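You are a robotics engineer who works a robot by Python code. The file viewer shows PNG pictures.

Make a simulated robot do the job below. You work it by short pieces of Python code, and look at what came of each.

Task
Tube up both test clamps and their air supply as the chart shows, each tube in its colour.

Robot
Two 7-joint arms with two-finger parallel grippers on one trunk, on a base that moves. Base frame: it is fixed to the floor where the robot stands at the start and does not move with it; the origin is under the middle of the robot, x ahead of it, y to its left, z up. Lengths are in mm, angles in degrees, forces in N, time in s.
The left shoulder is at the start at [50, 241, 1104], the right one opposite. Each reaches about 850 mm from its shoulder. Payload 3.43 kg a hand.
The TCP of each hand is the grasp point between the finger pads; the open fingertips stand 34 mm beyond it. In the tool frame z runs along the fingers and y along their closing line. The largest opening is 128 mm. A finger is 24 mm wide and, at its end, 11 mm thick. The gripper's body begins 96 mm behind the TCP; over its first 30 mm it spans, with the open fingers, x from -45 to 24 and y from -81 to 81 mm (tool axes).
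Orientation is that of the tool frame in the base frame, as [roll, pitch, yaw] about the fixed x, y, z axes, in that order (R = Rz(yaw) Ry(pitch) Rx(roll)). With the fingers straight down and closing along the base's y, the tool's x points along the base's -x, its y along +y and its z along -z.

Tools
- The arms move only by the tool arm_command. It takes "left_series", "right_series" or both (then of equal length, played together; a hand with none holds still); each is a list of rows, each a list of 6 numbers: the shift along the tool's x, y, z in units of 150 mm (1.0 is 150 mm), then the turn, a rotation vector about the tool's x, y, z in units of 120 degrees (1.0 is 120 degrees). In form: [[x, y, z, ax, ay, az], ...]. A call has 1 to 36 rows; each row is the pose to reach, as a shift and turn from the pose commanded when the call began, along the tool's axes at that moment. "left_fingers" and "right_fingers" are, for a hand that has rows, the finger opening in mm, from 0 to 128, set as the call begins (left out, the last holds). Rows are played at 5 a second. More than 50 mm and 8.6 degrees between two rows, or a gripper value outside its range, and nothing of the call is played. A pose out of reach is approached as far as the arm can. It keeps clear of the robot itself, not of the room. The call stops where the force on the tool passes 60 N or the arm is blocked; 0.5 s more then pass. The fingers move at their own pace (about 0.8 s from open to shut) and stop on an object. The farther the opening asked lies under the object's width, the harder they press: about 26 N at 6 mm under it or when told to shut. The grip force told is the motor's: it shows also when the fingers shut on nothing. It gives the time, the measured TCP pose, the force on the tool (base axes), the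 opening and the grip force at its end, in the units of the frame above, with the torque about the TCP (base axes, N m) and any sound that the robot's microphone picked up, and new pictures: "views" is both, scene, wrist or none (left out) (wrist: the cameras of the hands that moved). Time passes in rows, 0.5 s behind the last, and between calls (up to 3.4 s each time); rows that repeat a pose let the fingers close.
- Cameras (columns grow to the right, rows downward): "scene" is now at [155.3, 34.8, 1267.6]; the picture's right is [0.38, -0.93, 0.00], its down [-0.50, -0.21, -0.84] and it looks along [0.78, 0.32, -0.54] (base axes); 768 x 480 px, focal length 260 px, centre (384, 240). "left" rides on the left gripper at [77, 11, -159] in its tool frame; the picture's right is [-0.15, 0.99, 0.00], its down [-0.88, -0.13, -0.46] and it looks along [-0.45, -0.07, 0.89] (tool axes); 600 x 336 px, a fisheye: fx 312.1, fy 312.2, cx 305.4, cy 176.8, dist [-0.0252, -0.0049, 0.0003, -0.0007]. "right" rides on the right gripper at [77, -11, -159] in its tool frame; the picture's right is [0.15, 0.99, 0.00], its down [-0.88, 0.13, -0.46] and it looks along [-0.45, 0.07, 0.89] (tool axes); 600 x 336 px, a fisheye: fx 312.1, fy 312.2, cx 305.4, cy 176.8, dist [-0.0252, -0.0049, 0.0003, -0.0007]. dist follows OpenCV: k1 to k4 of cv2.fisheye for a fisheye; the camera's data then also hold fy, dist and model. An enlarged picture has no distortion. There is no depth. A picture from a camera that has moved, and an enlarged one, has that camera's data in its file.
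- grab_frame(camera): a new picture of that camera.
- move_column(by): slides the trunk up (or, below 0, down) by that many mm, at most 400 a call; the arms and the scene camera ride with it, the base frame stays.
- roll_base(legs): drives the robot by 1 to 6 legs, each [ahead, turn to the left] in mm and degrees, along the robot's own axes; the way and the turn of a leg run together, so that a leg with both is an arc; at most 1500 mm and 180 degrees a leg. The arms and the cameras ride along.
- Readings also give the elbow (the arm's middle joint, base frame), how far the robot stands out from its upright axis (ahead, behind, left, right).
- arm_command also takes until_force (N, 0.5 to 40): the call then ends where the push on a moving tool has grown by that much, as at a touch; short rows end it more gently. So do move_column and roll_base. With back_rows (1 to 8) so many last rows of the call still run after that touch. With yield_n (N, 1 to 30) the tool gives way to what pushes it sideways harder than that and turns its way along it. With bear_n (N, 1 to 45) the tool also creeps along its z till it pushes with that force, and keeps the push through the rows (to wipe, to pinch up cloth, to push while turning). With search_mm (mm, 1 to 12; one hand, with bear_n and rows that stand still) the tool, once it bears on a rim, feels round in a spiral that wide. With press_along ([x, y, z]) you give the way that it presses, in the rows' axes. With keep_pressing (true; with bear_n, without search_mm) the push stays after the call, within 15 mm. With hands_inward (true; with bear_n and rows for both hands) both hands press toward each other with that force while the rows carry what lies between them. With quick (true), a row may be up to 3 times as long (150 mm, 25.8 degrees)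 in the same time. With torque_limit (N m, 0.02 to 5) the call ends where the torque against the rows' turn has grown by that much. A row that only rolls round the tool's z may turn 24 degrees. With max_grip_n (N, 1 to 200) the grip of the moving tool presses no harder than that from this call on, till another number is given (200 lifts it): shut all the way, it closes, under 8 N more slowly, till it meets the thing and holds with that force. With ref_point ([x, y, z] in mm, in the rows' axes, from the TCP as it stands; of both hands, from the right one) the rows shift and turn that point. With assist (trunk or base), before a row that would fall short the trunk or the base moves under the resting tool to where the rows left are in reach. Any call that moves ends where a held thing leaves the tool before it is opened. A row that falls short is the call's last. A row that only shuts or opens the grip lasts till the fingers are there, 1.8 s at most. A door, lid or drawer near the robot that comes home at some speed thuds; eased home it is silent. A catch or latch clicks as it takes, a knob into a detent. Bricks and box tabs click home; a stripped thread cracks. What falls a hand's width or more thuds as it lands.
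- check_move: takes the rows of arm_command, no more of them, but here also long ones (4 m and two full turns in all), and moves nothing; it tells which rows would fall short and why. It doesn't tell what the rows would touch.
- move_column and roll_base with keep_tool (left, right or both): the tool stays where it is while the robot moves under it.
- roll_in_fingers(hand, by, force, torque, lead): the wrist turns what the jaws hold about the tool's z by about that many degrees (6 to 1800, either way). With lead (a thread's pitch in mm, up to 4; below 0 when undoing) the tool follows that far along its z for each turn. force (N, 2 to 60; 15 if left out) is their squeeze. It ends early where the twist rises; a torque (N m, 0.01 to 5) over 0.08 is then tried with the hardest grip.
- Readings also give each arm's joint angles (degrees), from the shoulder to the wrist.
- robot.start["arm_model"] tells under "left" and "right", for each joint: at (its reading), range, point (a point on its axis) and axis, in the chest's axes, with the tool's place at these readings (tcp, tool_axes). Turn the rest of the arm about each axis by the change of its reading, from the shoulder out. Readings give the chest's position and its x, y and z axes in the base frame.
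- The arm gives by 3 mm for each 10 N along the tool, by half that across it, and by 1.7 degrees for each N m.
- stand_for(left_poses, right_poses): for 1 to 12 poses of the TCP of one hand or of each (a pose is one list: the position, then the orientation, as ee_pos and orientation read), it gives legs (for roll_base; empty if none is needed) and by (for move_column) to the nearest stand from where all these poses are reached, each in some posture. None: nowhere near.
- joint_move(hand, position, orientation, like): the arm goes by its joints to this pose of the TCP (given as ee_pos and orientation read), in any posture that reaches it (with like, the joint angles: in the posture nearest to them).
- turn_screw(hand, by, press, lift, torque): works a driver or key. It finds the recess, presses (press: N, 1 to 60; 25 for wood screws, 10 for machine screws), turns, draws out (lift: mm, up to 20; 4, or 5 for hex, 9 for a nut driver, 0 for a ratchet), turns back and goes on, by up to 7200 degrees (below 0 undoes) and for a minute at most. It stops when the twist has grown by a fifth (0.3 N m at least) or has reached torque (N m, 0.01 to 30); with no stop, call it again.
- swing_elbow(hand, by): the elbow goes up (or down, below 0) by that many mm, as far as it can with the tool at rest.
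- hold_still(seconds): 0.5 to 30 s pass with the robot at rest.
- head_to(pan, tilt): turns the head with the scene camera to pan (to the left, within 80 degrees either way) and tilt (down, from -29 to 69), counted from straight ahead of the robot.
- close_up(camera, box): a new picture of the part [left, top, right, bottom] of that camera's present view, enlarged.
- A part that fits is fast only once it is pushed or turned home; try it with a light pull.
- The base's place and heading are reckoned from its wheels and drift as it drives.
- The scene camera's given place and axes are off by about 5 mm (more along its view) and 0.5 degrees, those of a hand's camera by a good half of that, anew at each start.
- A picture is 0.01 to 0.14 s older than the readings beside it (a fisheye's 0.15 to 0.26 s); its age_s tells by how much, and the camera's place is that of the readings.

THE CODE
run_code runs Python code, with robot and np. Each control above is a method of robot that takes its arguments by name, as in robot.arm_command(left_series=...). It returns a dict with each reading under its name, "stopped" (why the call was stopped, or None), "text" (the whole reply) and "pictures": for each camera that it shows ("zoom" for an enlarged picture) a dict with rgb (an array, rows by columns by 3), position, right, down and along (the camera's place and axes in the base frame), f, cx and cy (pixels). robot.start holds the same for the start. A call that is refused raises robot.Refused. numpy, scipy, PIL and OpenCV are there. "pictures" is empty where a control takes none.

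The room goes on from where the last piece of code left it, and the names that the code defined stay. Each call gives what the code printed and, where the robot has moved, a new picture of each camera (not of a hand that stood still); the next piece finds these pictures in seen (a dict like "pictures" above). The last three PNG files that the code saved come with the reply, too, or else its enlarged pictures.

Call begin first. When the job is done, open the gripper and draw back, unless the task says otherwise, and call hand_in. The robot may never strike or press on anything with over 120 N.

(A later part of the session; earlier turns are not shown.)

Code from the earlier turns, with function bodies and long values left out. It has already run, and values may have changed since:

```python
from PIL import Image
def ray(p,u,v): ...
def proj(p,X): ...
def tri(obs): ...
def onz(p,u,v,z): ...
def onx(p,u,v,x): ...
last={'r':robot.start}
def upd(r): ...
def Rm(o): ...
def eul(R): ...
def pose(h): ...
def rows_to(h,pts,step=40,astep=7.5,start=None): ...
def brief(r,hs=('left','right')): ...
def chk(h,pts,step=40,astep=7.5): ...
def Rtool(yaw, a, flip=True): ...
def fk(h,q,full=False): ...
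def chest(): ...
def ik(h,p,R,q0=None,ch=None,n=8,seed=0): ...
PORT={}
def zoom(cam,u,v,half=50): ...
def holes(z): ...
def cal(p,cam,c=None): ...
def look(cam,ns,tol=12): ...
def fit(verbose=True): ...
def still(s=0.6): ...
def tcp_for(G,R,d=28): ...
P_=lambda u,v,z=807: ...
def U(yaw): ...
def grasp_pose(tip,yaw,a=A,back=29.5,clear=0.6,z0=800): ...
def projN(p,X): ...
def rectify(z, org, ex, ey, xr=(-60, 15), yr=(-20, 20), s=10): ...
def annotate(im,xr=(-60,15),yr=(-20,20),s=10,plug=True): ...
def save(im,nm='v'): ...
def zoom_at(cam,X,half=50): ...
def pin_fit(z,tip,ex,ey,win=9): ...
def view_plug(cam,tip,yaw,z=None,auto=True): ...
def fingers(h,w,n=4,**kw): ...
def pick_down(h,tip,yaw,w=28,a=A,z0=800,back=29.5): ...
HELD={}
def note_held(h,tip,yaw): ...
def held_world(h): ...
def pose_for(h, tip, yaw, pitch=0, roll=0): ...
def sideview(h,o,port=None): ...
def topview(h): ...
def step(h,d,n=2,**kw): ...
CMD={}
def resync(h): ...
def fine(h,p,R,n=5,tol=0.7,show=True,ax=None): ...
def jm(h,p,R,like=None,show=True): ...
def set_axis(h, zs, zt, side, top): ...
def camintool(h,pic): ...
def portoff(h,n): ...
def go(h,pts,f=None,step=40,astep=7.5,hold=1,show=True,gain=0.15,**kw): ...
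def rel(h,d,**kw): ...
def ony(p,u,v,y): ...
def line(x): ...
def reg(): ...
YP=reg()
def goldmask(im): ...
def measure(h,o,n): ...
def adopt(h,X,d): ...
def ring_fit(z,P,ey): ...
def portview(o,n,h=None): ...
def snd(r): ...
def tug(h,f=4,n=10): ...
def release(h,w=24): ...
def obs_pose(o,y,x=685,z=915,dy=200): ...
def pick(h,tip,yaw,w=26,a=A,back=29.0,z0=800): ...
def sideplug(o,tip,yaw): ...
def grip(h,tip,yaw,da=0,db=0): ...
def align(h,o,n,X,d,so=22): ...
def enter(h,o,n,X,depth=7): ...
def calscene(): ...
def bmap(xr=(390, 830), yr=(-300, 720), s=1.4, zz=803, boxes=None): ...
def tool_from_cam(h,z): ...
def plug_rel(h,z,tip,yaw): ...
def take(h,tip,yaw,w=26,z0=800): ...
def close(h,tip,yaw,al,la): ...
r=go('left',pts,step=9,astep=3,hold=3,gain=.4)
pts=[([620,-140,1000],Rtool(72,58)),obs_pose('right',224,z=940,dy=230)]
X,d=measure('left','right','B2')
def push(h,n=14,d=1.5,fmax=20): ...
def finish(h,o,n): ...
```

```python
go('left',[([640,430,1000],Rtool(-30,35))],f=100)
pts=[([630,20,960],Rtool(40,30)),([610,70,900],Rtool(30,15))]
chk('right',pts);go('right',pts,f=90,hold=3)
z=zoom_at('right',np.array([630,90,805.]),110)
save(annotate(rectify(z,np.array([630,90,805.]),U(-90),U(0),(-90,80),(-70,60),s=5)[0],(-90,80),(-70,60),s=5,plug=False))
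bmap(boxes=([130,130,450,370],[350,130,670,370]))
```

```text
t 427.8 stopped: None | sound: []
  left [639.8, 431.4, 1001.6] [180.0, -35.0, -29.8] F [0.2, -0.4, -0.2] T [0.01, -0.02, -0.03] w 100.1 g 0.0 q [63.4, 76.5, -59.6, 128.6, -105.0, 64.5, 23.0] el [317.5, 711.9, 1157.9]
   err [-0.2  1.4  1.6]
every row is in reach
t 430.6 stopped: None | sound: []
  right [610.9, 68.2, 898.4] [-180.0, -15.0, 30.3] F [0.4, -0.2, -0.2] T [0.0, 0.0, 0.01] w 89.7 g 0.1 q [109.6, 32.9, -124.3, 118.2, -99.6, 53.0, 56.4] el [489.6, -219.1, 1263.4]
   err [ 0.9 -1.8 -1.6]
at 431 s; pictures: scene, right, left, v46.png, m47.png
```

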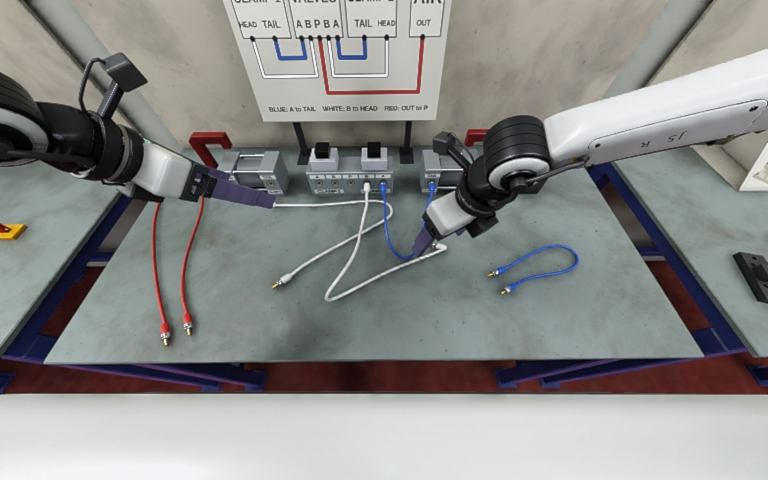

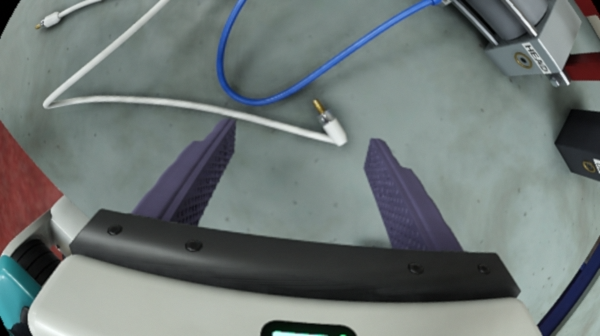

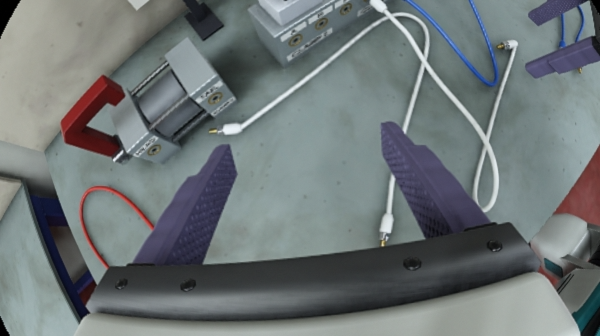

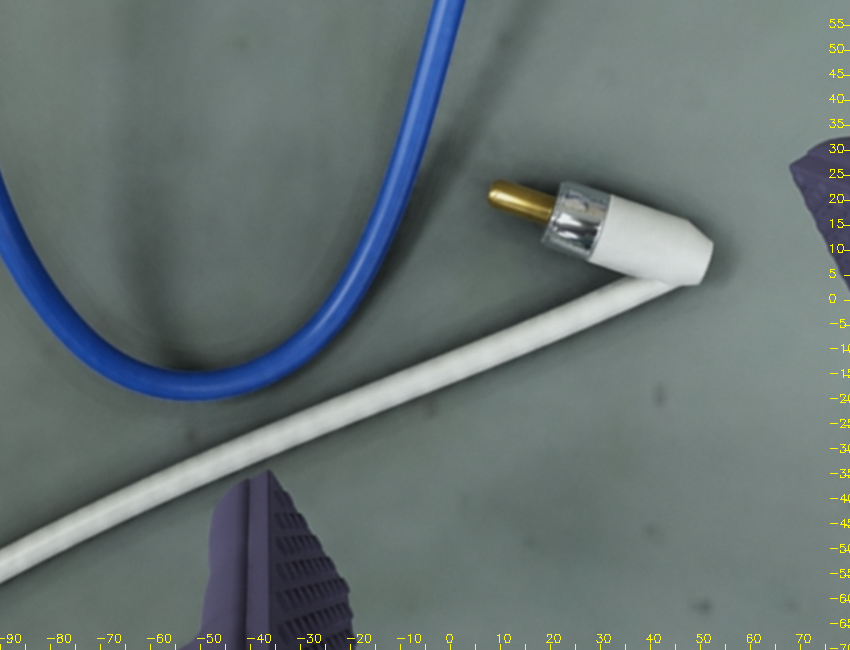

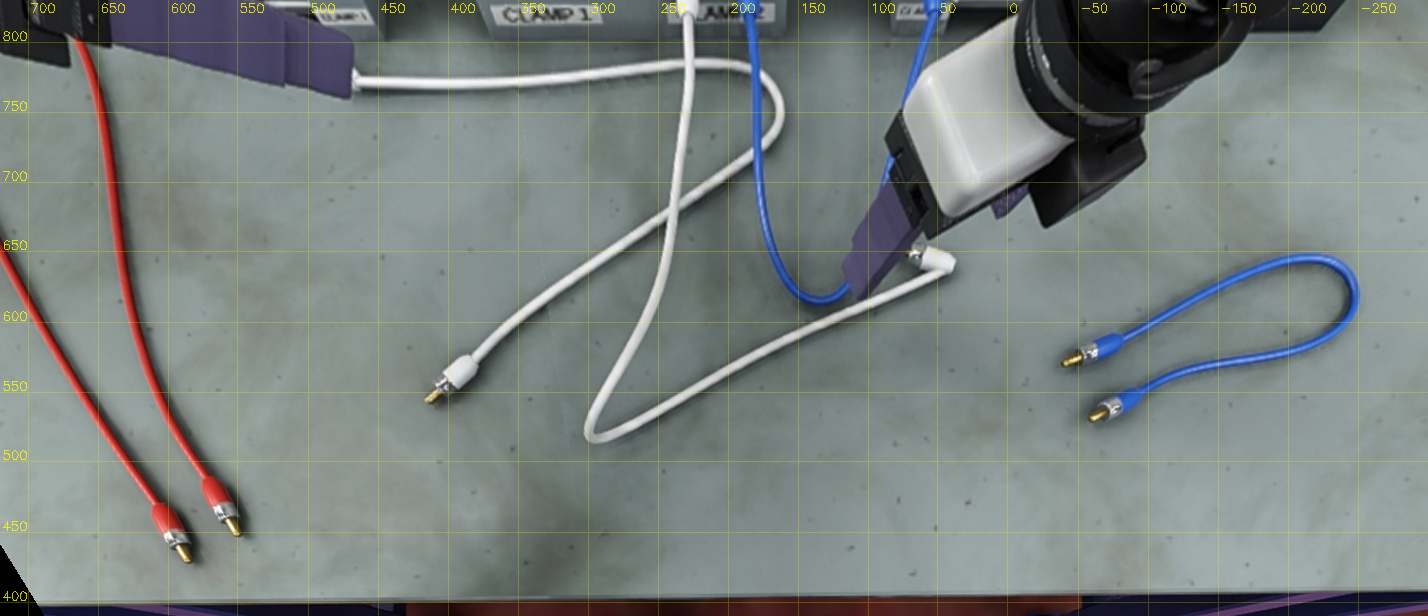

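```python
G=np.array([615.5,91,803.]);yw=112
pts=[(grasp_pose(G,yw,a=1,back=0)[0]+[0,0,60],Rtool(yw,1))]
chk('right',pts);go('right',pts,f=15,hold=2)
pick('right',G,yw,w=15,a=1,back=0)
z=zoom_at('right',G,70);save(annotate(rectify(z,G,U(yw),U(yw+90),(-60,40),(-40,40),s=7)[0],(-60,40),(-40,40),s=7,plug=False))
```

```text
every row is in reach
t 433.7 stopped: None | sound: []
  right [618.5, 90.5, 894.1] [-179.8, -1.0, 112.0] F [0.2, 1.1, -0.5] T [0.03, 0.0, -0.01] w 14.8 g 0.0 q [104.4, 22.4, -118.8, 100.5, -79.3, 64.7, -40.0] el [517.0, -165.8, 1250.0]
   err [ 2.8  0.1 -0.7]
t 437.4 stopped: stopped in row 3 (right hand): the force on the tool changed by as much as was asked; the commanded pose now lies on the row's line, as far along as the tool got | sound: []
  right [616.2, 90.8, 840.1] [179.9, -1.0, 112.0] F [0.2, -0.9, 1.5] T [0.02, 0.0, 0.01] w 14.7 g 0.1 q [98.4, 20.9, -121.6, 98.2, -85.0, 59.9, -38.4] el [523.9, -158.9, 1219.3]
   err [0.5 0.4 9.9]
touch dz [0.5 0.4 5.9]
at 437 s; pictures: scene, right, v48.png
```

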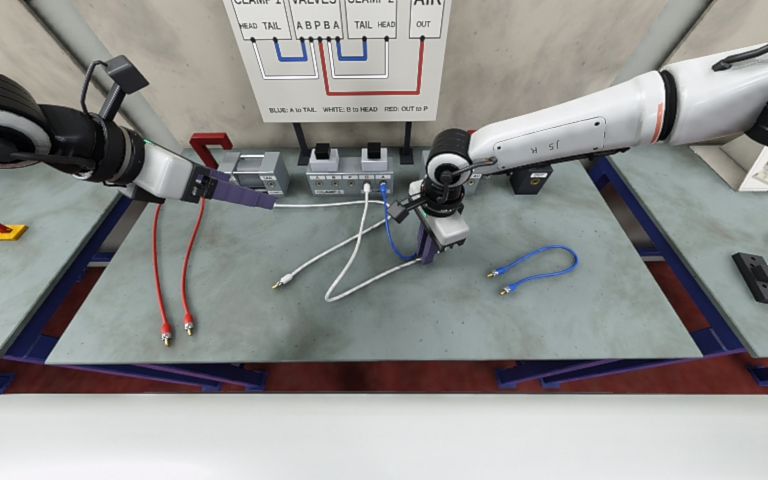

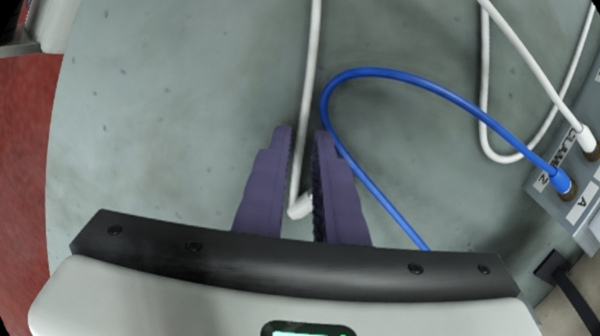

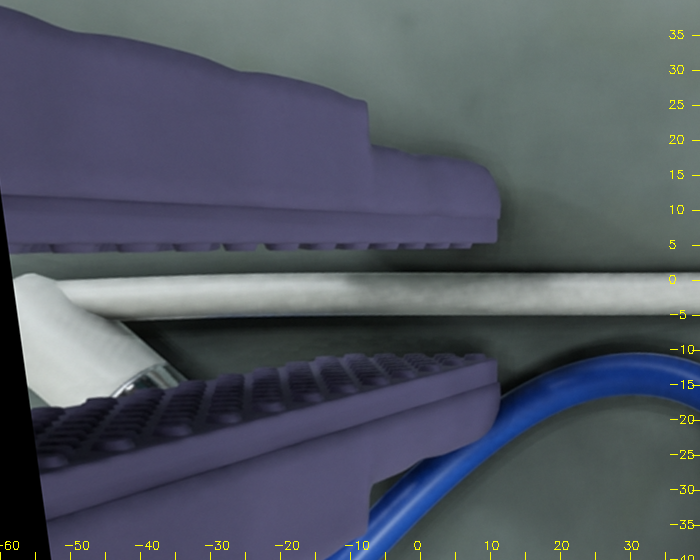

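```python
rel('right',[0,0,20],step=6,show=False)
G=G-9*U(yw)+1.0*U(yw+90)
pick('right',G,yw,w=13,a=1,back=0)
z=zoom_at('right',G,70);save(annotate(rectify(z,G,U(yw),U(yw+90),(-60,40),(-40,40),s=7)[0],(-60,40),(-40,40),s=7,plug=False))
```

```text
t 443.3 stopped: stopped in row 7 (right hand): the force on the tool changed by as much as was asked; the commanded pose now lies on the row's line, as far along as the tool got | sound: []
  right [617.6, 82.1, 833.7] [179.9, -1.1, 112.0] F [0.1, -0.6, 0.5] T [0.02, -0.02, 0.0] w 13.2 g 0.3 q [97.6, 22.3, -121.8, 98.4, -85.9, 59.7, -39.2] el [524.6, -166.4, 1218.2]
   err [-0.6  0.4  3.5]
touch dz [-0.6  0.4 -0.5]
at 443 s; pictures: scene, right, v49.png
```

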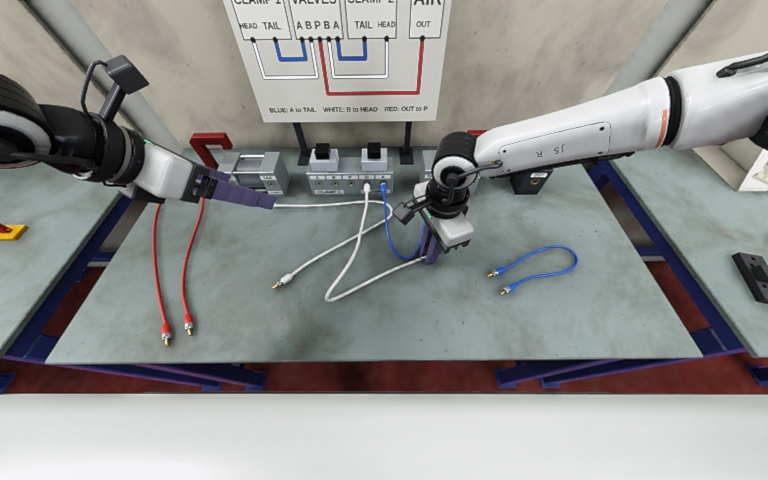

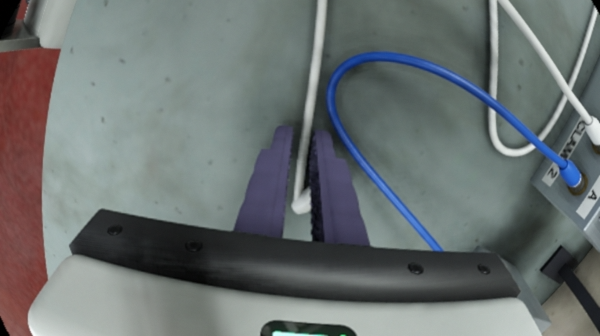

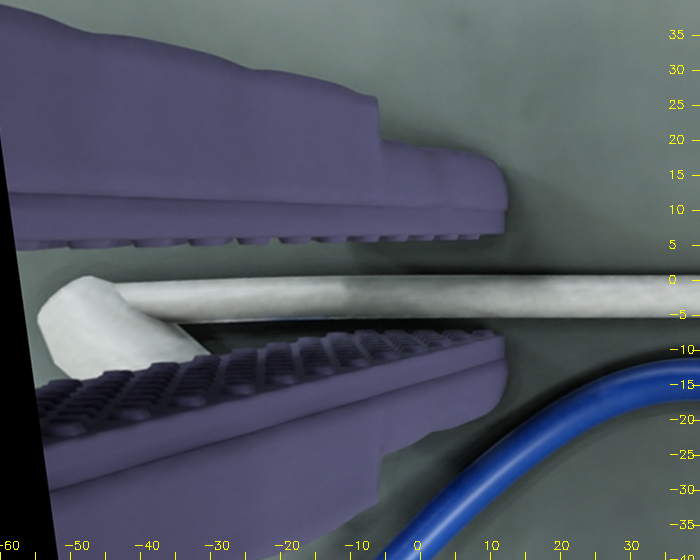

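```python
rel('right',[0,0,0.4],show=False)
fingers('right',0,7,max_grip_n=12)
c=CMD['right'][0].copy()
pts=[(c+[-12,-6,20],None),(c+[-12,-15,85],Rtool(120,1)),(np.r_[660,10,c[2]+85],Rtool(150,1))]
chk('right',pts);go('right',pts,step=8,astep=3,hold=2)
pts=[obs_pose('left',-36,x=620,dy=330,z=950)]
chk('left',pts);go('left',pts,hold=3)
z=zoom_at('left',np.array([690,-10,860.]),70);Image.fromarray(z['rgb']).save('w5.png')
```

```text
t 445.7 stopped: None | sound: []
  right [617.0, 82.7, 834.0] [179.9, -1.1, 112.0] F [0.0, -0.8, -0.8] T [0.0, 0.01, -0.01] w 5.6 g 12.8 q [97.7, 22.4, -121.8, 98.7, -86.1, 59.7, -39.0] el [524.6, -166.4, 1218.2]
every row is in reach
t 451.0 stopped: None | sound: []
  right [661.1, 9.8, 920.0] [-179.7, -1.1, 149.8] F [-0.2, 0.1, -0.3] T [0.02, 0.02, 0.01] w 5.6 g 13.0 q [104.2, 33.5, -115.5, 95.3, -78.1, 72.1, -92.9] el [494.8, -220.7, 1246.5]
   err [ 1.1 -0.2  0.9]
every row is in reach
t 453.2 stopped: None | sound: []
  left [622.4, 297.8, 949.8] [179.8, -64.5, -67.3] F [0.4, -0.2, -0.1] T [-0.04, -0.01, 0.0] w 100.1 g 0.1 q [41.2, 68.5, -61.1, 118.8, -68.5, 26.4, -49.9] el [326.6, 700.5, 1095.9]
   err [ 2.4  3.8 -0.2]
at 453 s; pictures: scene, right, left, w5.png
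```

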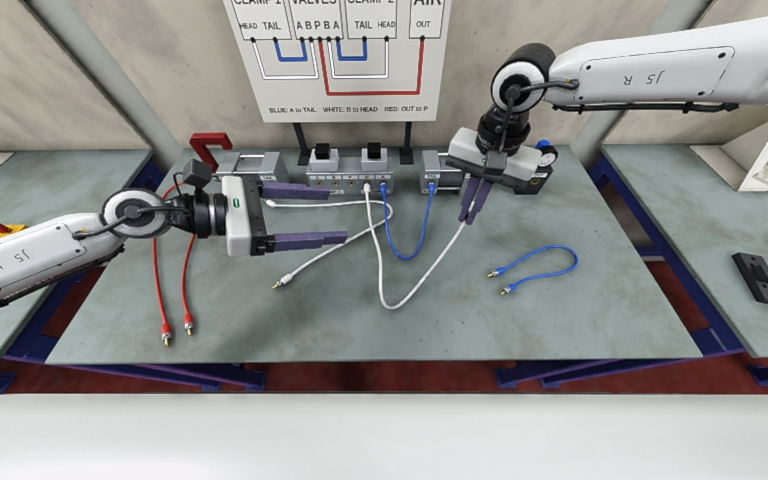

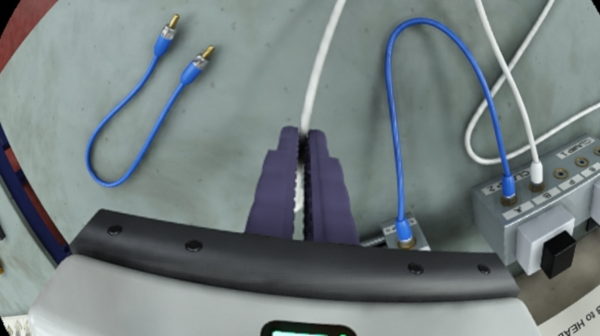

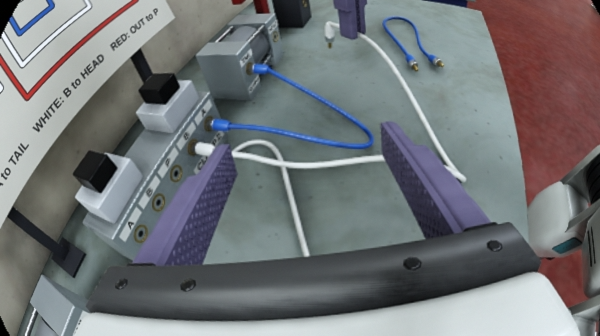

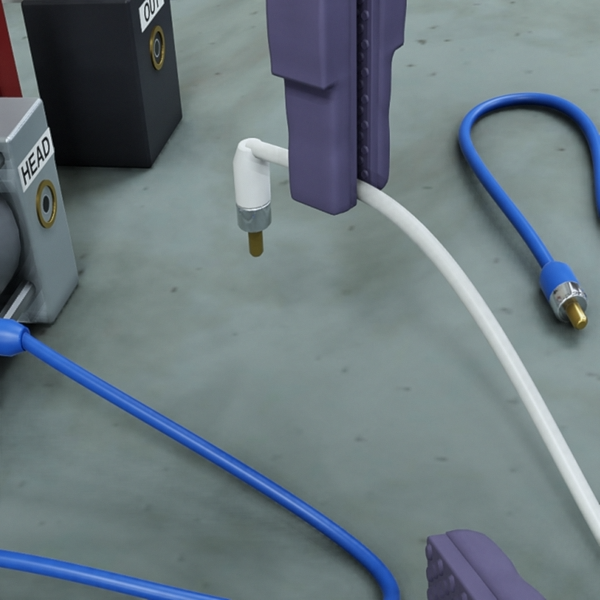

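```python
R2=Rtool(158,1)
pts=[(np.r_[712,-15,c[2]+70],R2),(np.r_[712,-15,c[2]+42],R2),(np.r_[690,-12,c[2]+35],R2),(np.r_[665,-8,c[2]+15],R2),(np.r_[645,-4,c[2]+2],R2)]
chk('right',pts);go('right',pts,step=6,astep=3,hold=2)
z=zoom_at('left',np.array([690,-10,830.]),70);Image.fromarray(z['rgb']).save('w5.png')
fingers('right',20)
go('right',[(CMD['right'][0]+[0,0,70],None)],step=15,max_grip_n=200)
bmap(boxes=([130,130,450,370],[350,130,670,370]))
```

```text
every row is in reach
t 462.0 stopped: None | sound: []
  right [645.3, -3.6, 836.9] [-179.8, -1.1, 157.9] F [-0.7, 1.2, -0.1] T [0.0, 0.0, -0.01] w 5.6 g 13.1 q [96.2, 34.3, -120.2, 96.0, -86.1, 63.4, -98.9] el [494.8, -223.8, 1206.5]
   err [0.3 0.4 0.8]
t 463.2 stopped: None | sound: []
  right [645.3, -3.6, 836.9] [-179.8, -1.1, 157.9] F [-0.1, -0.4, 0.7] T [-0.01, 0.04, -0.01] w 20.7 g 0.1 q [96.2, 34.3, -120.2, 96.0, -86.1, 63.4, -98.9] el [494.8, -223.8, 1206.5]
t 464.6 stopped: None | sound: []
  right [644.1, -4.4, 905.7] [-179.8, -1.1, 157.9] F [-0.5, -0.7, 0.0] T [-0.03, -0.02, -0.01] w 20.7 g 0.0 q [103.3, 37.2, -116.2, 99.8, -81.1, 71.0, -99.5] el [483.2, -238.2, 1239.8]
   err [-0.9 -0.5 -0.5]
at 465 s; pictures: scene, right, w5.png, m50.png
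```

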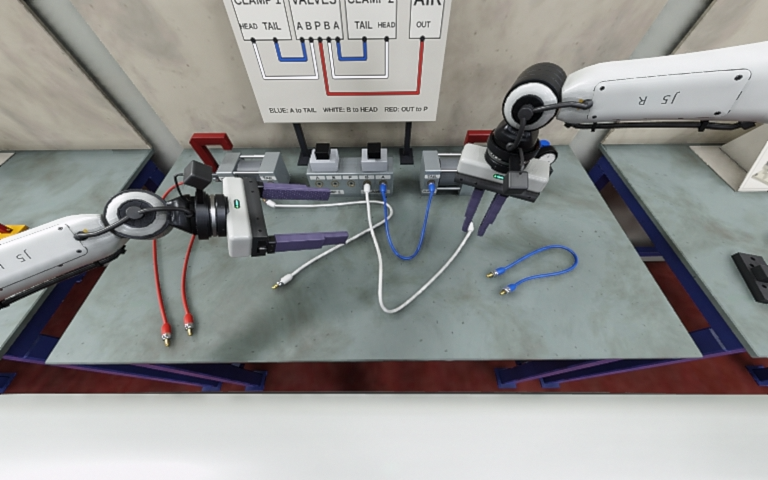

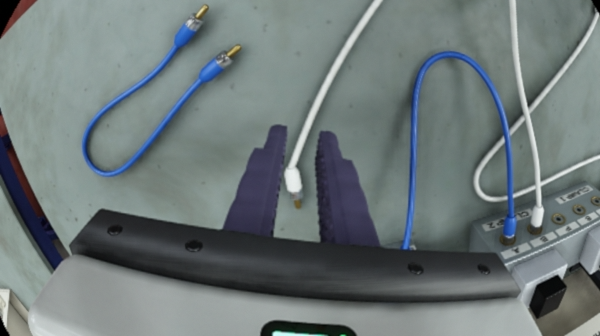

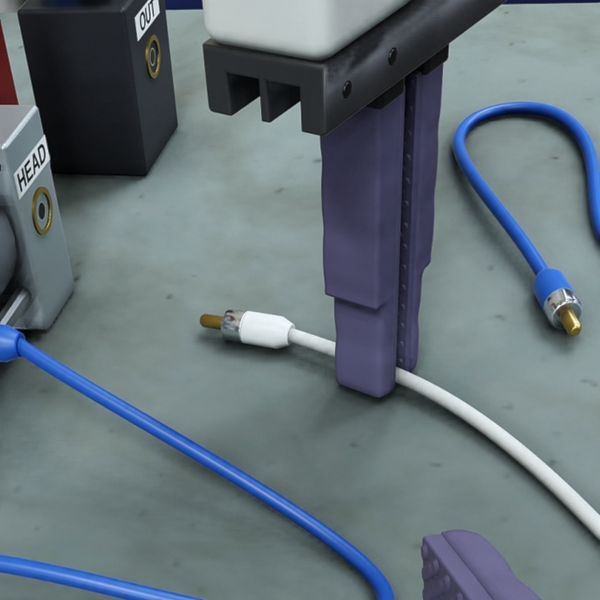

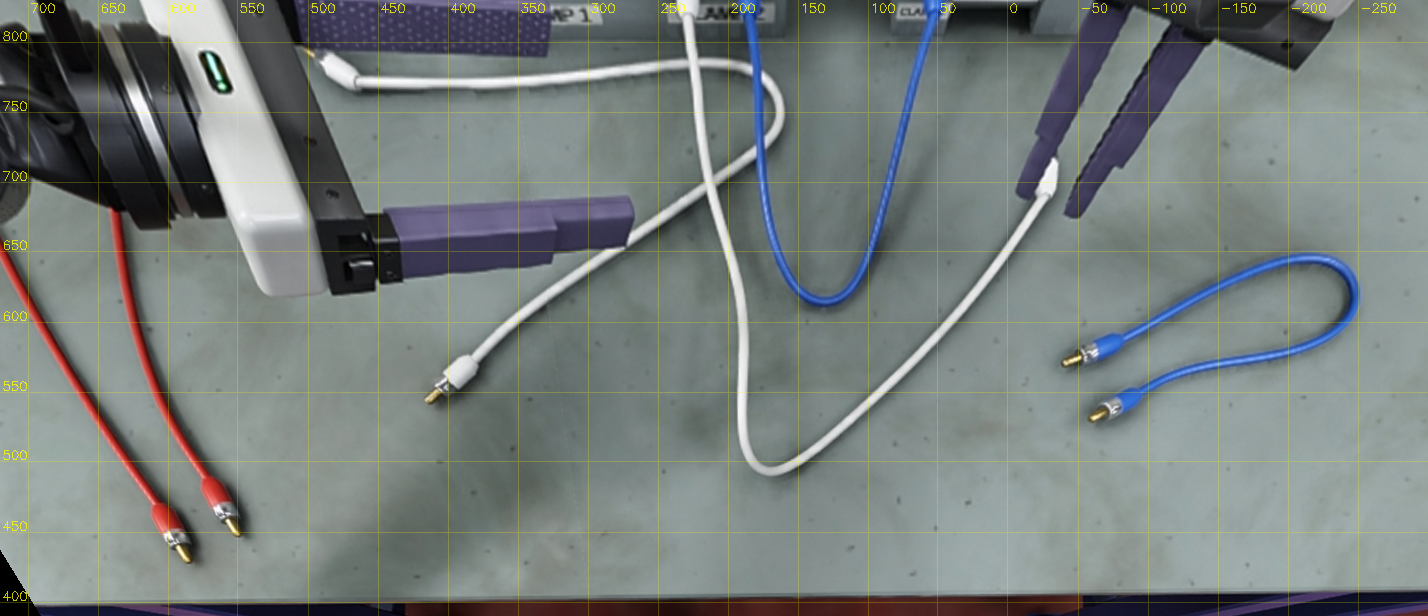

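```python
pc=cal(seen['right'],'right');t1=onz(pc,299,208,807);t2=onz(pc,291,168,807);dd=t1-t2;yaw=np.degrees(np.arctan2(dd[1],dd[0]));print(t1,yaw,np.linalg.norm(dd))
p,R=grasp_pose(t1,yaw)
pts=[([660,-40,930],Rtool(80,10)),(p+[0,0,80],R),(p+[0,0,40],R)]
chk('right',pts);go('right',pts,f=30,hold=3,gain=.5)
tip,yaw,z=view_plug('right',t1,yaw)
```

```text
[731.1 -30.7 807. ] -4.995626392746159 44.49648597563855
every row is in reach
t 470.3 stopped: None | sound: []
  right [690.1, -25.2, 878.2] [179.8, -19.9, -4.6] F [-0.2, 0.8, 0.0] T [0.03, -0.04, 0.04] w 29.5 g 0.1 q [103.6, 39.6, -124.5, 107.8, -109.6, 57.3, 80.1] el [475.9, -250.5, 1238.9]
   err [-0.1  1.9  1.5]
tip [730.9 -28.9 807. ] yaw -5.3
at 470 s; pictures: scene, right, v51.png
```

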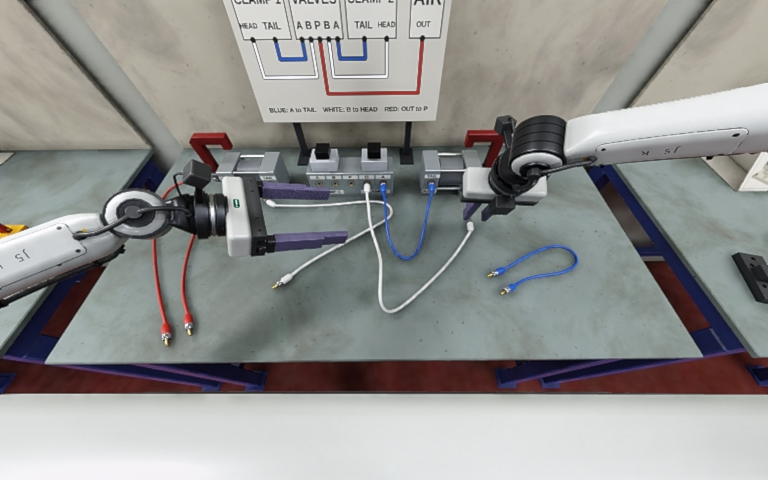

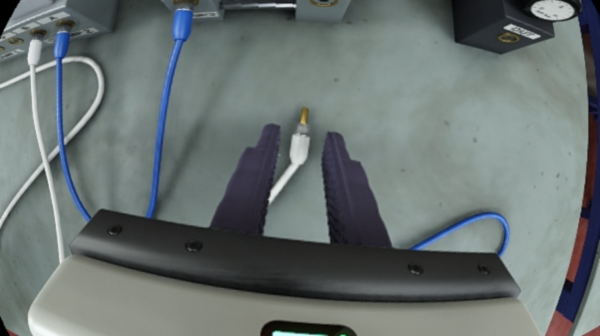

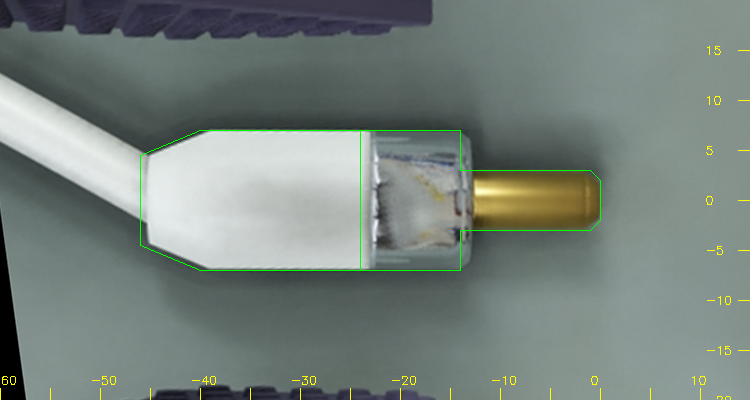

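```python
def close(h,tip,yaw,al,la):
    ALT={'left':28.3,'right':29.0}[h];LAT={'left':1.0,'right':0.0}[h]
    rel(h,(al-ALT)*U(yaw)+(la-LAT)*U(yaw+90)+[0,0,0.3],step=2,show=False)
    fingers(h,0,6,max_grip_n=200)
    tip,yaw,z=view_plug(h,tip,yaw);print('rel',np.round(plug_rel(h,z,tip,yaw),1))
    HELD[h]=(np.array([27.0,0,41.0]),np.array([0.94,0,0.342]))
    return tip,yaw
tip,yaw,al,la=take('right',tip,yaw)
assert abs(la)<5 and abs(al-29)<5
tip,yaw=close('right',tip,yaw,al,la)
pts=[(CMD['right'][0]+[0,0,25],None),pose_for('right',PORT['H2']-26*U(YP),YP,0)]
chk('right',pts);go('right',pts,step=6,astep=3,hold=3,gain=.4)
pts=[obs_pose('left',-36,x=680,dy=290,z=945)]
chk('left',pts);go('left',pts,hold=3)
X,d=measure('right','left','H2')
```

```text
t 474.3 stopped: stopped in row 5 (right hand): the force on the tool changed by as much as was asked; the commanded pose now lies on the row's line, as far along as the tool got | sound: []
  right [690.5, -25.8, 836.0] [-180.0, -20.0, -5.3] F [-1.0, -0.3, -0.1] T [0.02, 0.02, 0.01] w 25.8 g 0.1 q [98.0, 38.2, -125.2, 105.2, -115.0, 54.7, 83.6] el [483.8, -243.2, 1211.0]
   err [ 0.1 -0.7  3.9]
touch dz [ 0.1 -0.7 -0.1]
tip [732.7 -29.9 807. ] yaw -5.3
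rel 30.2 -1.3 0.2
t 476.7 stopped: None | sound: []
  right [691.7, -28.1, 837.1] [-180.0, -20.0, -5.3] F [-0.7, 0.4, 0.0] T [0.04, -0.03, -0.01] w 12.4 g 26.1 q [98.1, 38.3, -125.1, 104.8, -114.5, 54.6, 82.9] el [487.2, -242.7, 1213.2]
tip [732.3 -29.1 807. ] yaw -5.7
rel [27.8 -0.3 -0.2]
every row is in reach
t 480.2 stopped: None | sound: []
  right [741.7, -37.2, 879.4] [-180.0, -20.0, 0.2] F [-0.8, -0.5, 0.8] T [-0.03, -0.01, 0.0] w 12.4 g 25.8 q [100.4, 38.4, -121.7, 95.6, -103.7, 53.7, 63.6] el [486.4, -239.8, 1226.1]
   err [ 0.1 -0.4  0.1]
every row is in reach
t 481.3 stopped: None | sound: []
  left [679.6, 258.3, 945.1] [179.6, -65.0, -67.1] F [-0.2, -0.1, -0.3] T [0.02, -0.01, -0.03] w 100.1 g 0.1 q [48.0, 55.3, -64.7, 106.7, -74.0, 29.0, -45.7] el [380.4, 658.4, 1068.3]
   err [-0.4  4.3  0.1]
right ring [ 2.2  0.5  5.8 19.6] pin a,b,ang,w [-24.5   0.   -0.5   5.7]
left ring [ 2.1 -0.8  9.6 22.7] pin a,b,ang,w [-26.4  -0.4   0.2   6.4]
tip off (along,left,up) [-24.4  -0.   -0.4] pitch -0.1 yaw -0.5
at 481 s; pictures: scene, right, left, v52.png, v53.png, v54.png
```

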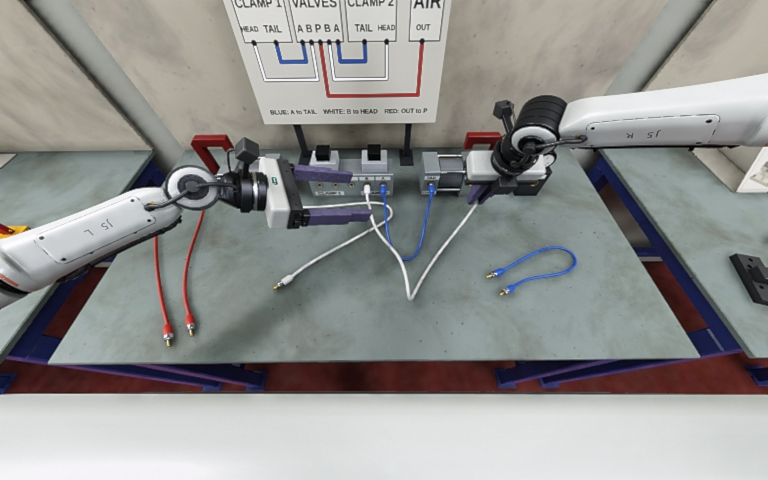

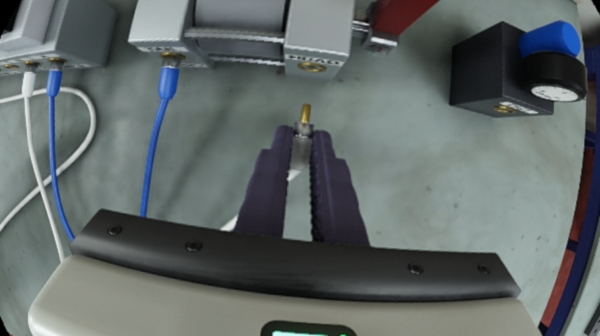

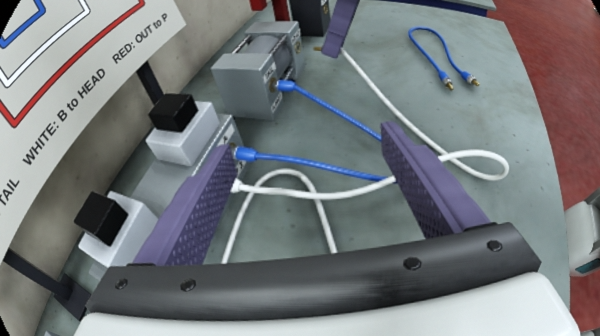

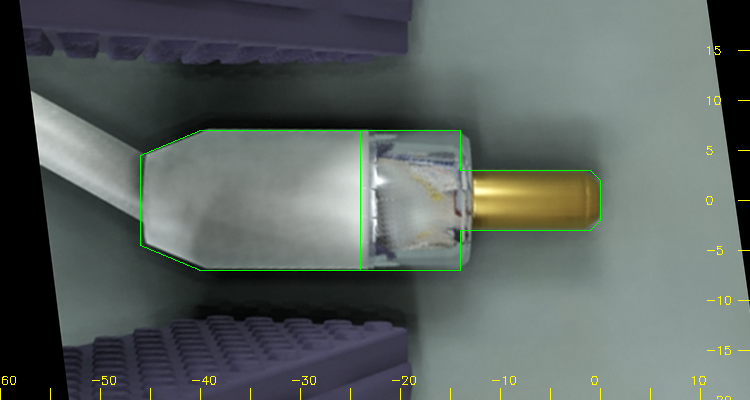

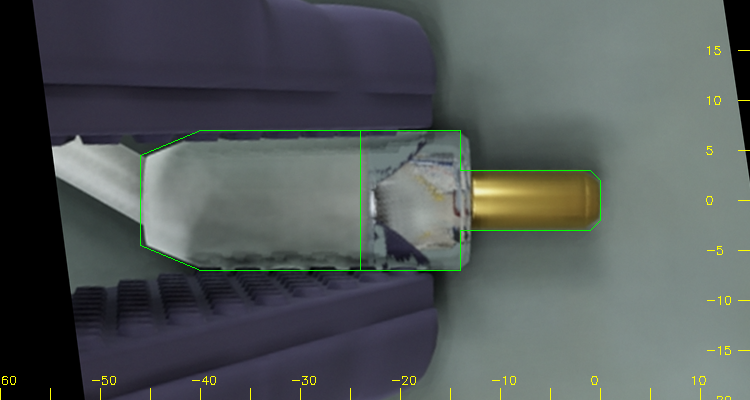

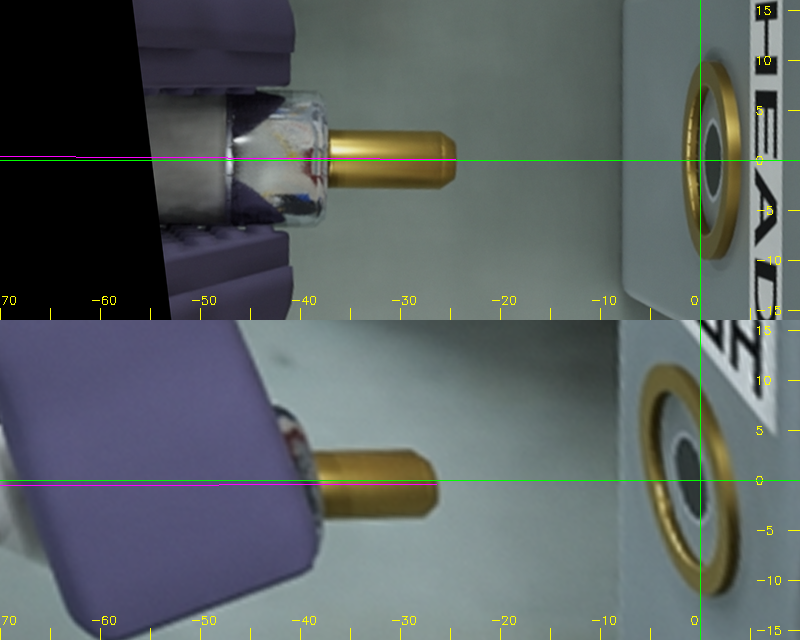

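```python
enter('right','left','H2',X)
F=np.array(last['r']['right_ft_force'])
if not last['r']['stopped'] and -F[0]<7: finish('right','left','H2')
```

```text
t 485.4 stopped: None | sound: []
  right [770.9, -37.3, 880.0] [179.9, -19.9, 0.1] F [-3.2, -1.3, 1.8] T [0.0, 0.1, -0.08] w 12.4 g 25.4 q [98.5, 35.1, -119.7, 87.2, -99.5, 53.7, 57.6] el [494.8, -227.0, 1221.5]
   err [-2.2 -0.7  0.3]
[]
0 [772.1 -36.4 879.8] [-4.1 -0.3  1.6] 12.4 []
1 [774.2 -36.6 879.6] [-2.5  0.1 -0.6] 12.4 []
2 [775.3 -36.7 879.8] [-5.6 -0.8  0.9] 12.4 []
3 [775.8 -36.7 880. ] [-6.1 -0.8 -0.4] 12.4 []
4 [775.1 -37.4 880.5] [-9.1 -1.   2. ] 12.4 []
5 [776.4 -37.3 880.1] [-11.8  -2.    2.2] 12.4 []
6 [777.4 -37.7 879.4] [-12.3  -0.6   2.9] 12.4 []
7 [778.8 -36.6 881.4] [-10.2  -2.6   2.6] 12.4 ['heard: snap']
8 [781.8 -36.3 881.2] [-9.8 -2.7  2.3] 12.4 []
9 [781.9 -36.3 881.3] [-13.9  -2.5   2.4] 12.4 []
10 [782.1 -36.6 881.4] [-16.8  -3.9   4.1] 12.4 []
11 [782.2 -36.6 881.5] [-19.5  -3.5   5. ] 12.4 []
12 [782.2 -36.5 881.5] [-21.9  -4.3   5.2] 12.4 []
tug 4 [782.  -36.6 881.3] [-13.8, -2.4, 2.6] []
tug 4 [781.8 -36.7 881.1] [-8.6, -2.1, 1.9] []
tug 3.5 [781.5 -36.7 880.8] [-0.2, -2.0, -0.2] []
tug 1.2 [781.5 -36.7 880.8] [2.6, -1.5, -3.5] []
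tug 0.8 [781.4 -36.7 880.7] [3.3, -1.2, -2.8] []
moved in tug -0.8000000000000682
reseat [-7.6, -3.2, 2.7] []
[-2.7, -2.7, -0.1]
t 506.5 stopped: None | sound: []
  right [782.5, -36.0, 880.0] [179.9, -19.9, 0.3] F [-0.2, 0.2, -1.2] T [0.03, -0.02, -0.02] w 22.0 g 0.1 q [97.4, 34.1, -118.6, 84.3, -98.4, 53.9, 55.1] el [497.9, -222.8, 1214.1]
[]
t 508.9 stopped: None | sound: []
  right [731.8, -38.3, 960.5] [-179.8, -20.1, 0.3] F [1.0, 0.8, 0.3] T [0.02, 0.0, 0.0] w 22.0 g 0.1 q [109.5, 41.9, -117.8, 100.8, -96.1, 62.3, 60.1] el [464.4, -257.9, 1264.7]
   err [-0.2 -1.6 -0.3]
[]
at 509 s; pictures: scene, right, v55.png, v56.png
```

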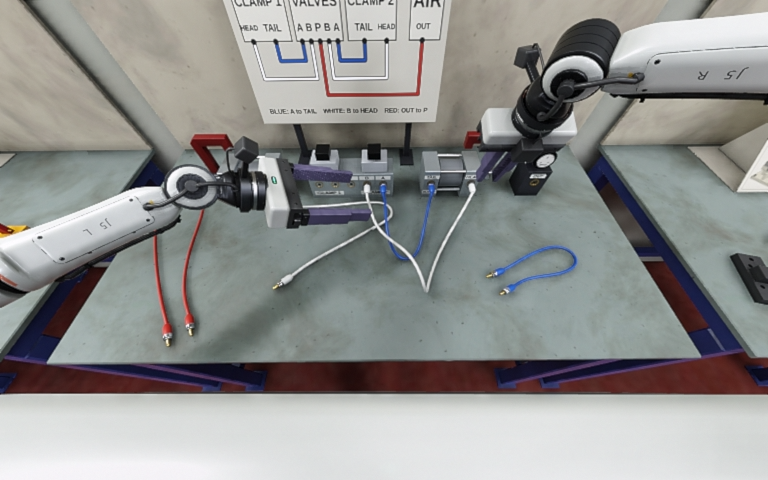

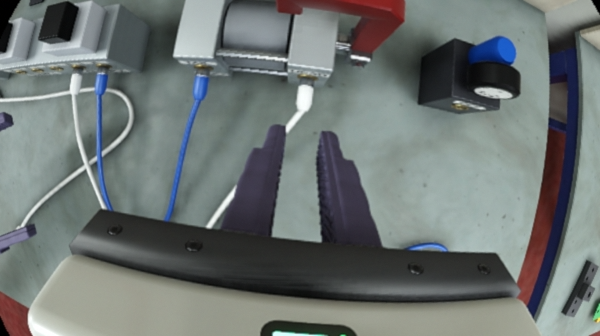

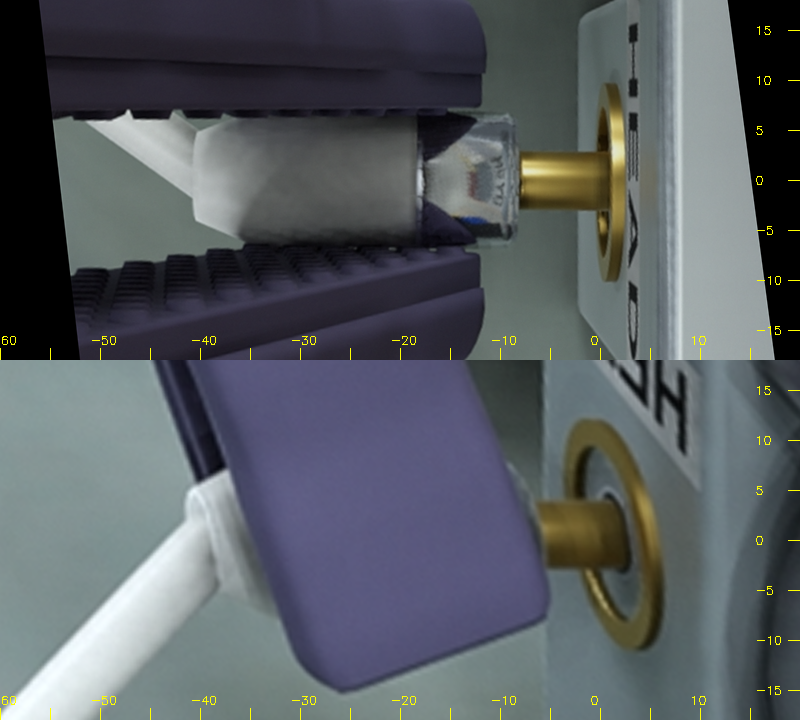

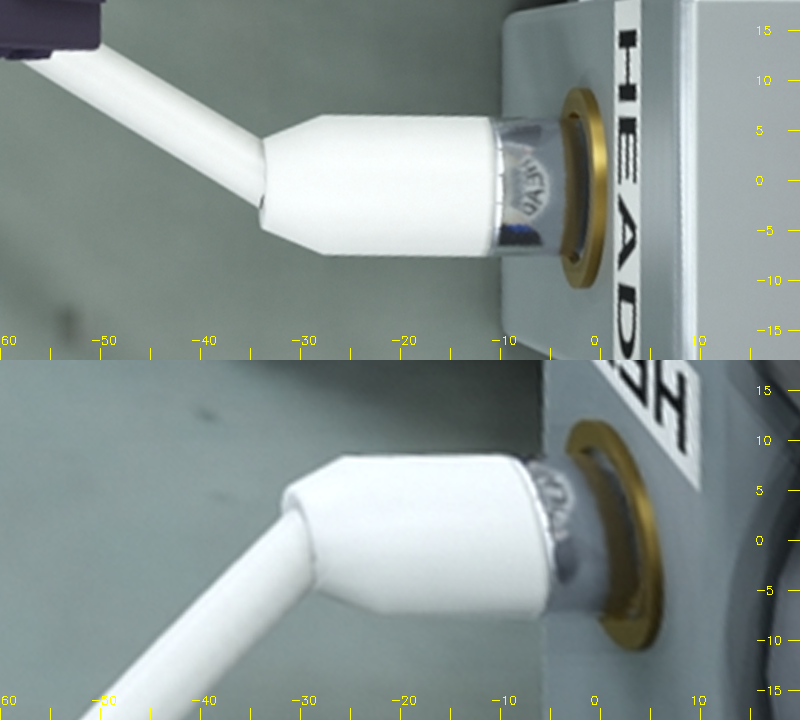

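```python
go('right',[([620,-220,1010],Rtool(20,25))])
tipb=np.array([544,416,807.]);yb=132
p,R=grasp_pose(tipb-28*U(yb),yb-180,a=0,back=0,clear=0)
pts=[([600,380,980],Rtool(-55,30)),(p+[0,0,90],R),(p+[0,0,35],R)]
chk('left',pts);go('left',pts,f=30,hold=3,gain=.5)
tipb,yb,z=view_plug('left',tipb,yb)
```

```text
t 510.7 stopped: None | sound: []
  right [618.4, -220.8, 1009.3] [-179.8, -25.3, 19.9] F [0.5, 0.0, 0.7] T [0.01, -0.02, 0.02] w 22.0 g 0.1 q [120.8, 90.4, -115.4, 117.5, -90.8, 69.8, 7.7] el [252.1, -372.3, 1195.3]
   err [-1.6 -0.8 -0.7]
every row is in reach
t 513.8 stopped: None | sound: []
  left [564.0, 396.5, 868.5] [179.7, -0.2, -47.7] F [0.5, 0.4, -0.1] T [-0.01, 0.01, -0.02] w 30.3 g 0.1 q [68.6, 54.4, -82.2, 119.1, -105.2, 87.4, 16.5] el [416.2, 657.8, 1125.5]
   err [ 1.3  1.3 -0.5]
tip [541.7 415.  807. ] yaw 131.2
at 514 s; pictures: scene, right, left, v57.png
```

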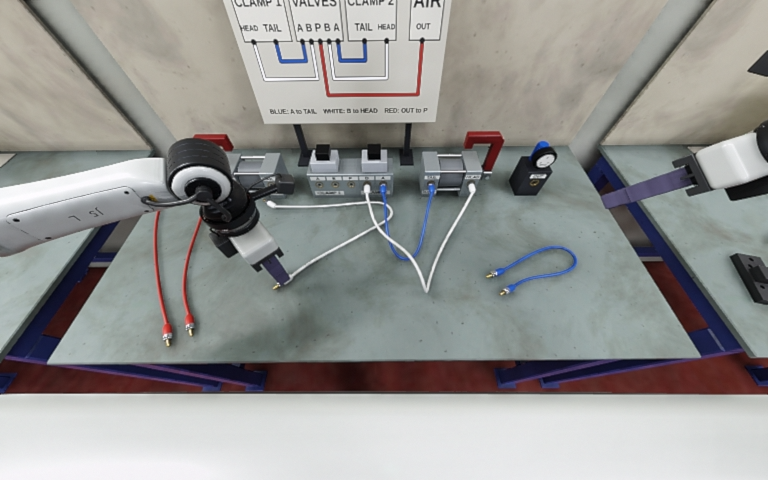

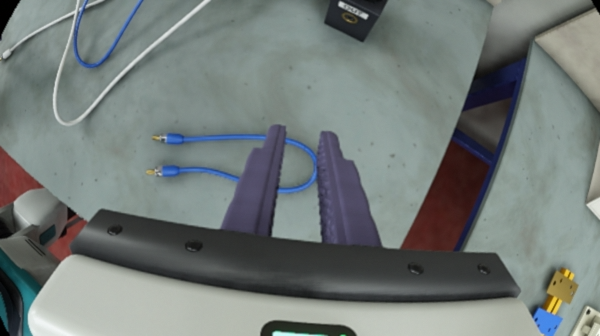

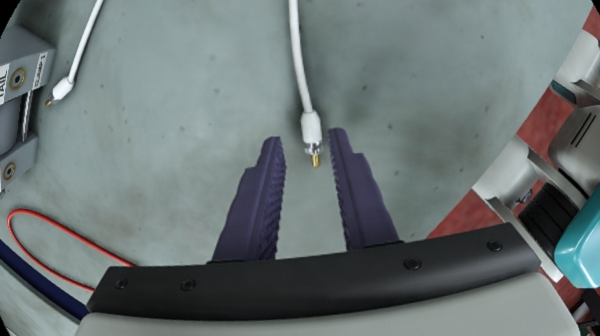

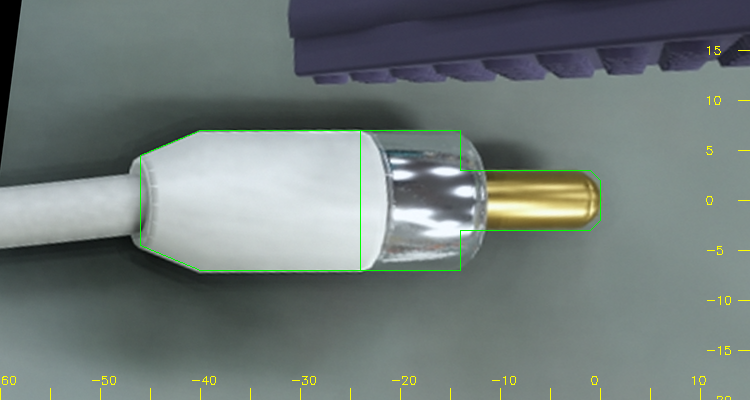

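```python
pick('left',tipb-28*U(yb),yb-180,w=26,a=0,back=0)
rel('left',[0,0,0.4],show=False)
fingers('left',0,6)
c=CMD['left'][0].copy()
pts=[(c+[0,0,18],None),(np.r_[535,470,c[2]+20],Rtool(120-180,0)),(np.r_[545,530,c[2]+20],Rtool(95-180,0))]
chk('left',pts);go('left',pts,step=8,astep=3,hold=2,until_force=5)
```

```text
t 518.0 stopped: stopped in row 6 (left hand): the force on the tool changed by as much as was asked; the commanded pose now lies on the row's line, as far along as the tool got | sound: []
  left [560.3, 394.5, 834.4] [-179.8, -0.4, -48.6] F [0.3, -1.4, 0.4] T [0.0, -0.02, -0.02] w 26.3 g 0.0 q [64.8, 53.8, -84.4, 118.0, -110.2, 83.6, 16.1] el [414.3, 655.6, 1107.9]
   err [0.2 0.6 4.4]
touch dz [0.2 0.6 0.4]
t 520.3 stopped: None | sound: []
  left [559.6, 394.7, 834.4] [179.8, 0.1, -48.7] F [0.1, 0.5, 0.6] T [0.0, -0.03, 0.02] w 12.9 g 25.7 q [64.9, 53.6, -84.2, 117.6, -109.6, 83.9, 15.7] el [415.1, 654.3, 1109.3]
every row is in reach
t 527.2 stopped: None | sound: []
  left [544.0, 530.7, 854.1] [179.6, 0.2, -85.1] F [0.8, -0.4, -1.1] T [-0.01, 0.01, -0.03] w 12.9 g 25.6 q [65.0, 76.4, -82.1, 118.2, -102.9, 78.6, -42.4] el [319.1, 715.6, 1155.7]
   err [-1.   0.7 -0.7]
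at 527 s; pictures: scene, left
```

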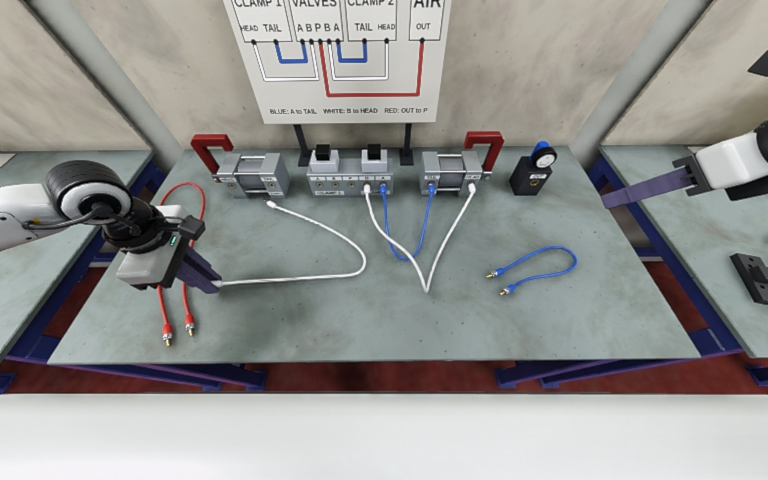

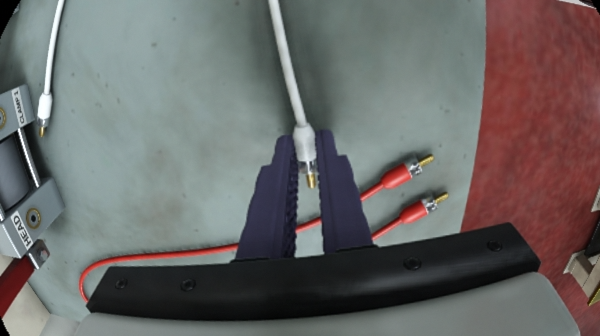

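```python
pts=[(np.r_[590,525,c[2]+20],Rtool(60-180,0)),(np.r_[650,520,c[2]+20],Rtool(38-180,0))]
chk('left',pts);go('left',pts,step=7,astep=3,hold=2,until_force=5)
```

```text
every row is in reach
t 532.6 stopped: None | sound: []
  left [651.0, 518.7, 853.6] [179.8, -0.2, -142.1] F [-0.2, 0.5, -0.5] T [0.01, -0.02, 0.03] w 12.9 g 26.1 q [73.3, 59.6, -85.0, 94.8, -99.1, 81.5, -106.5] el [399.2, 677.9, 1141.5]
   err [ 1.  -1.3 -1.2]
at 533 s; pictures: scene, left
```

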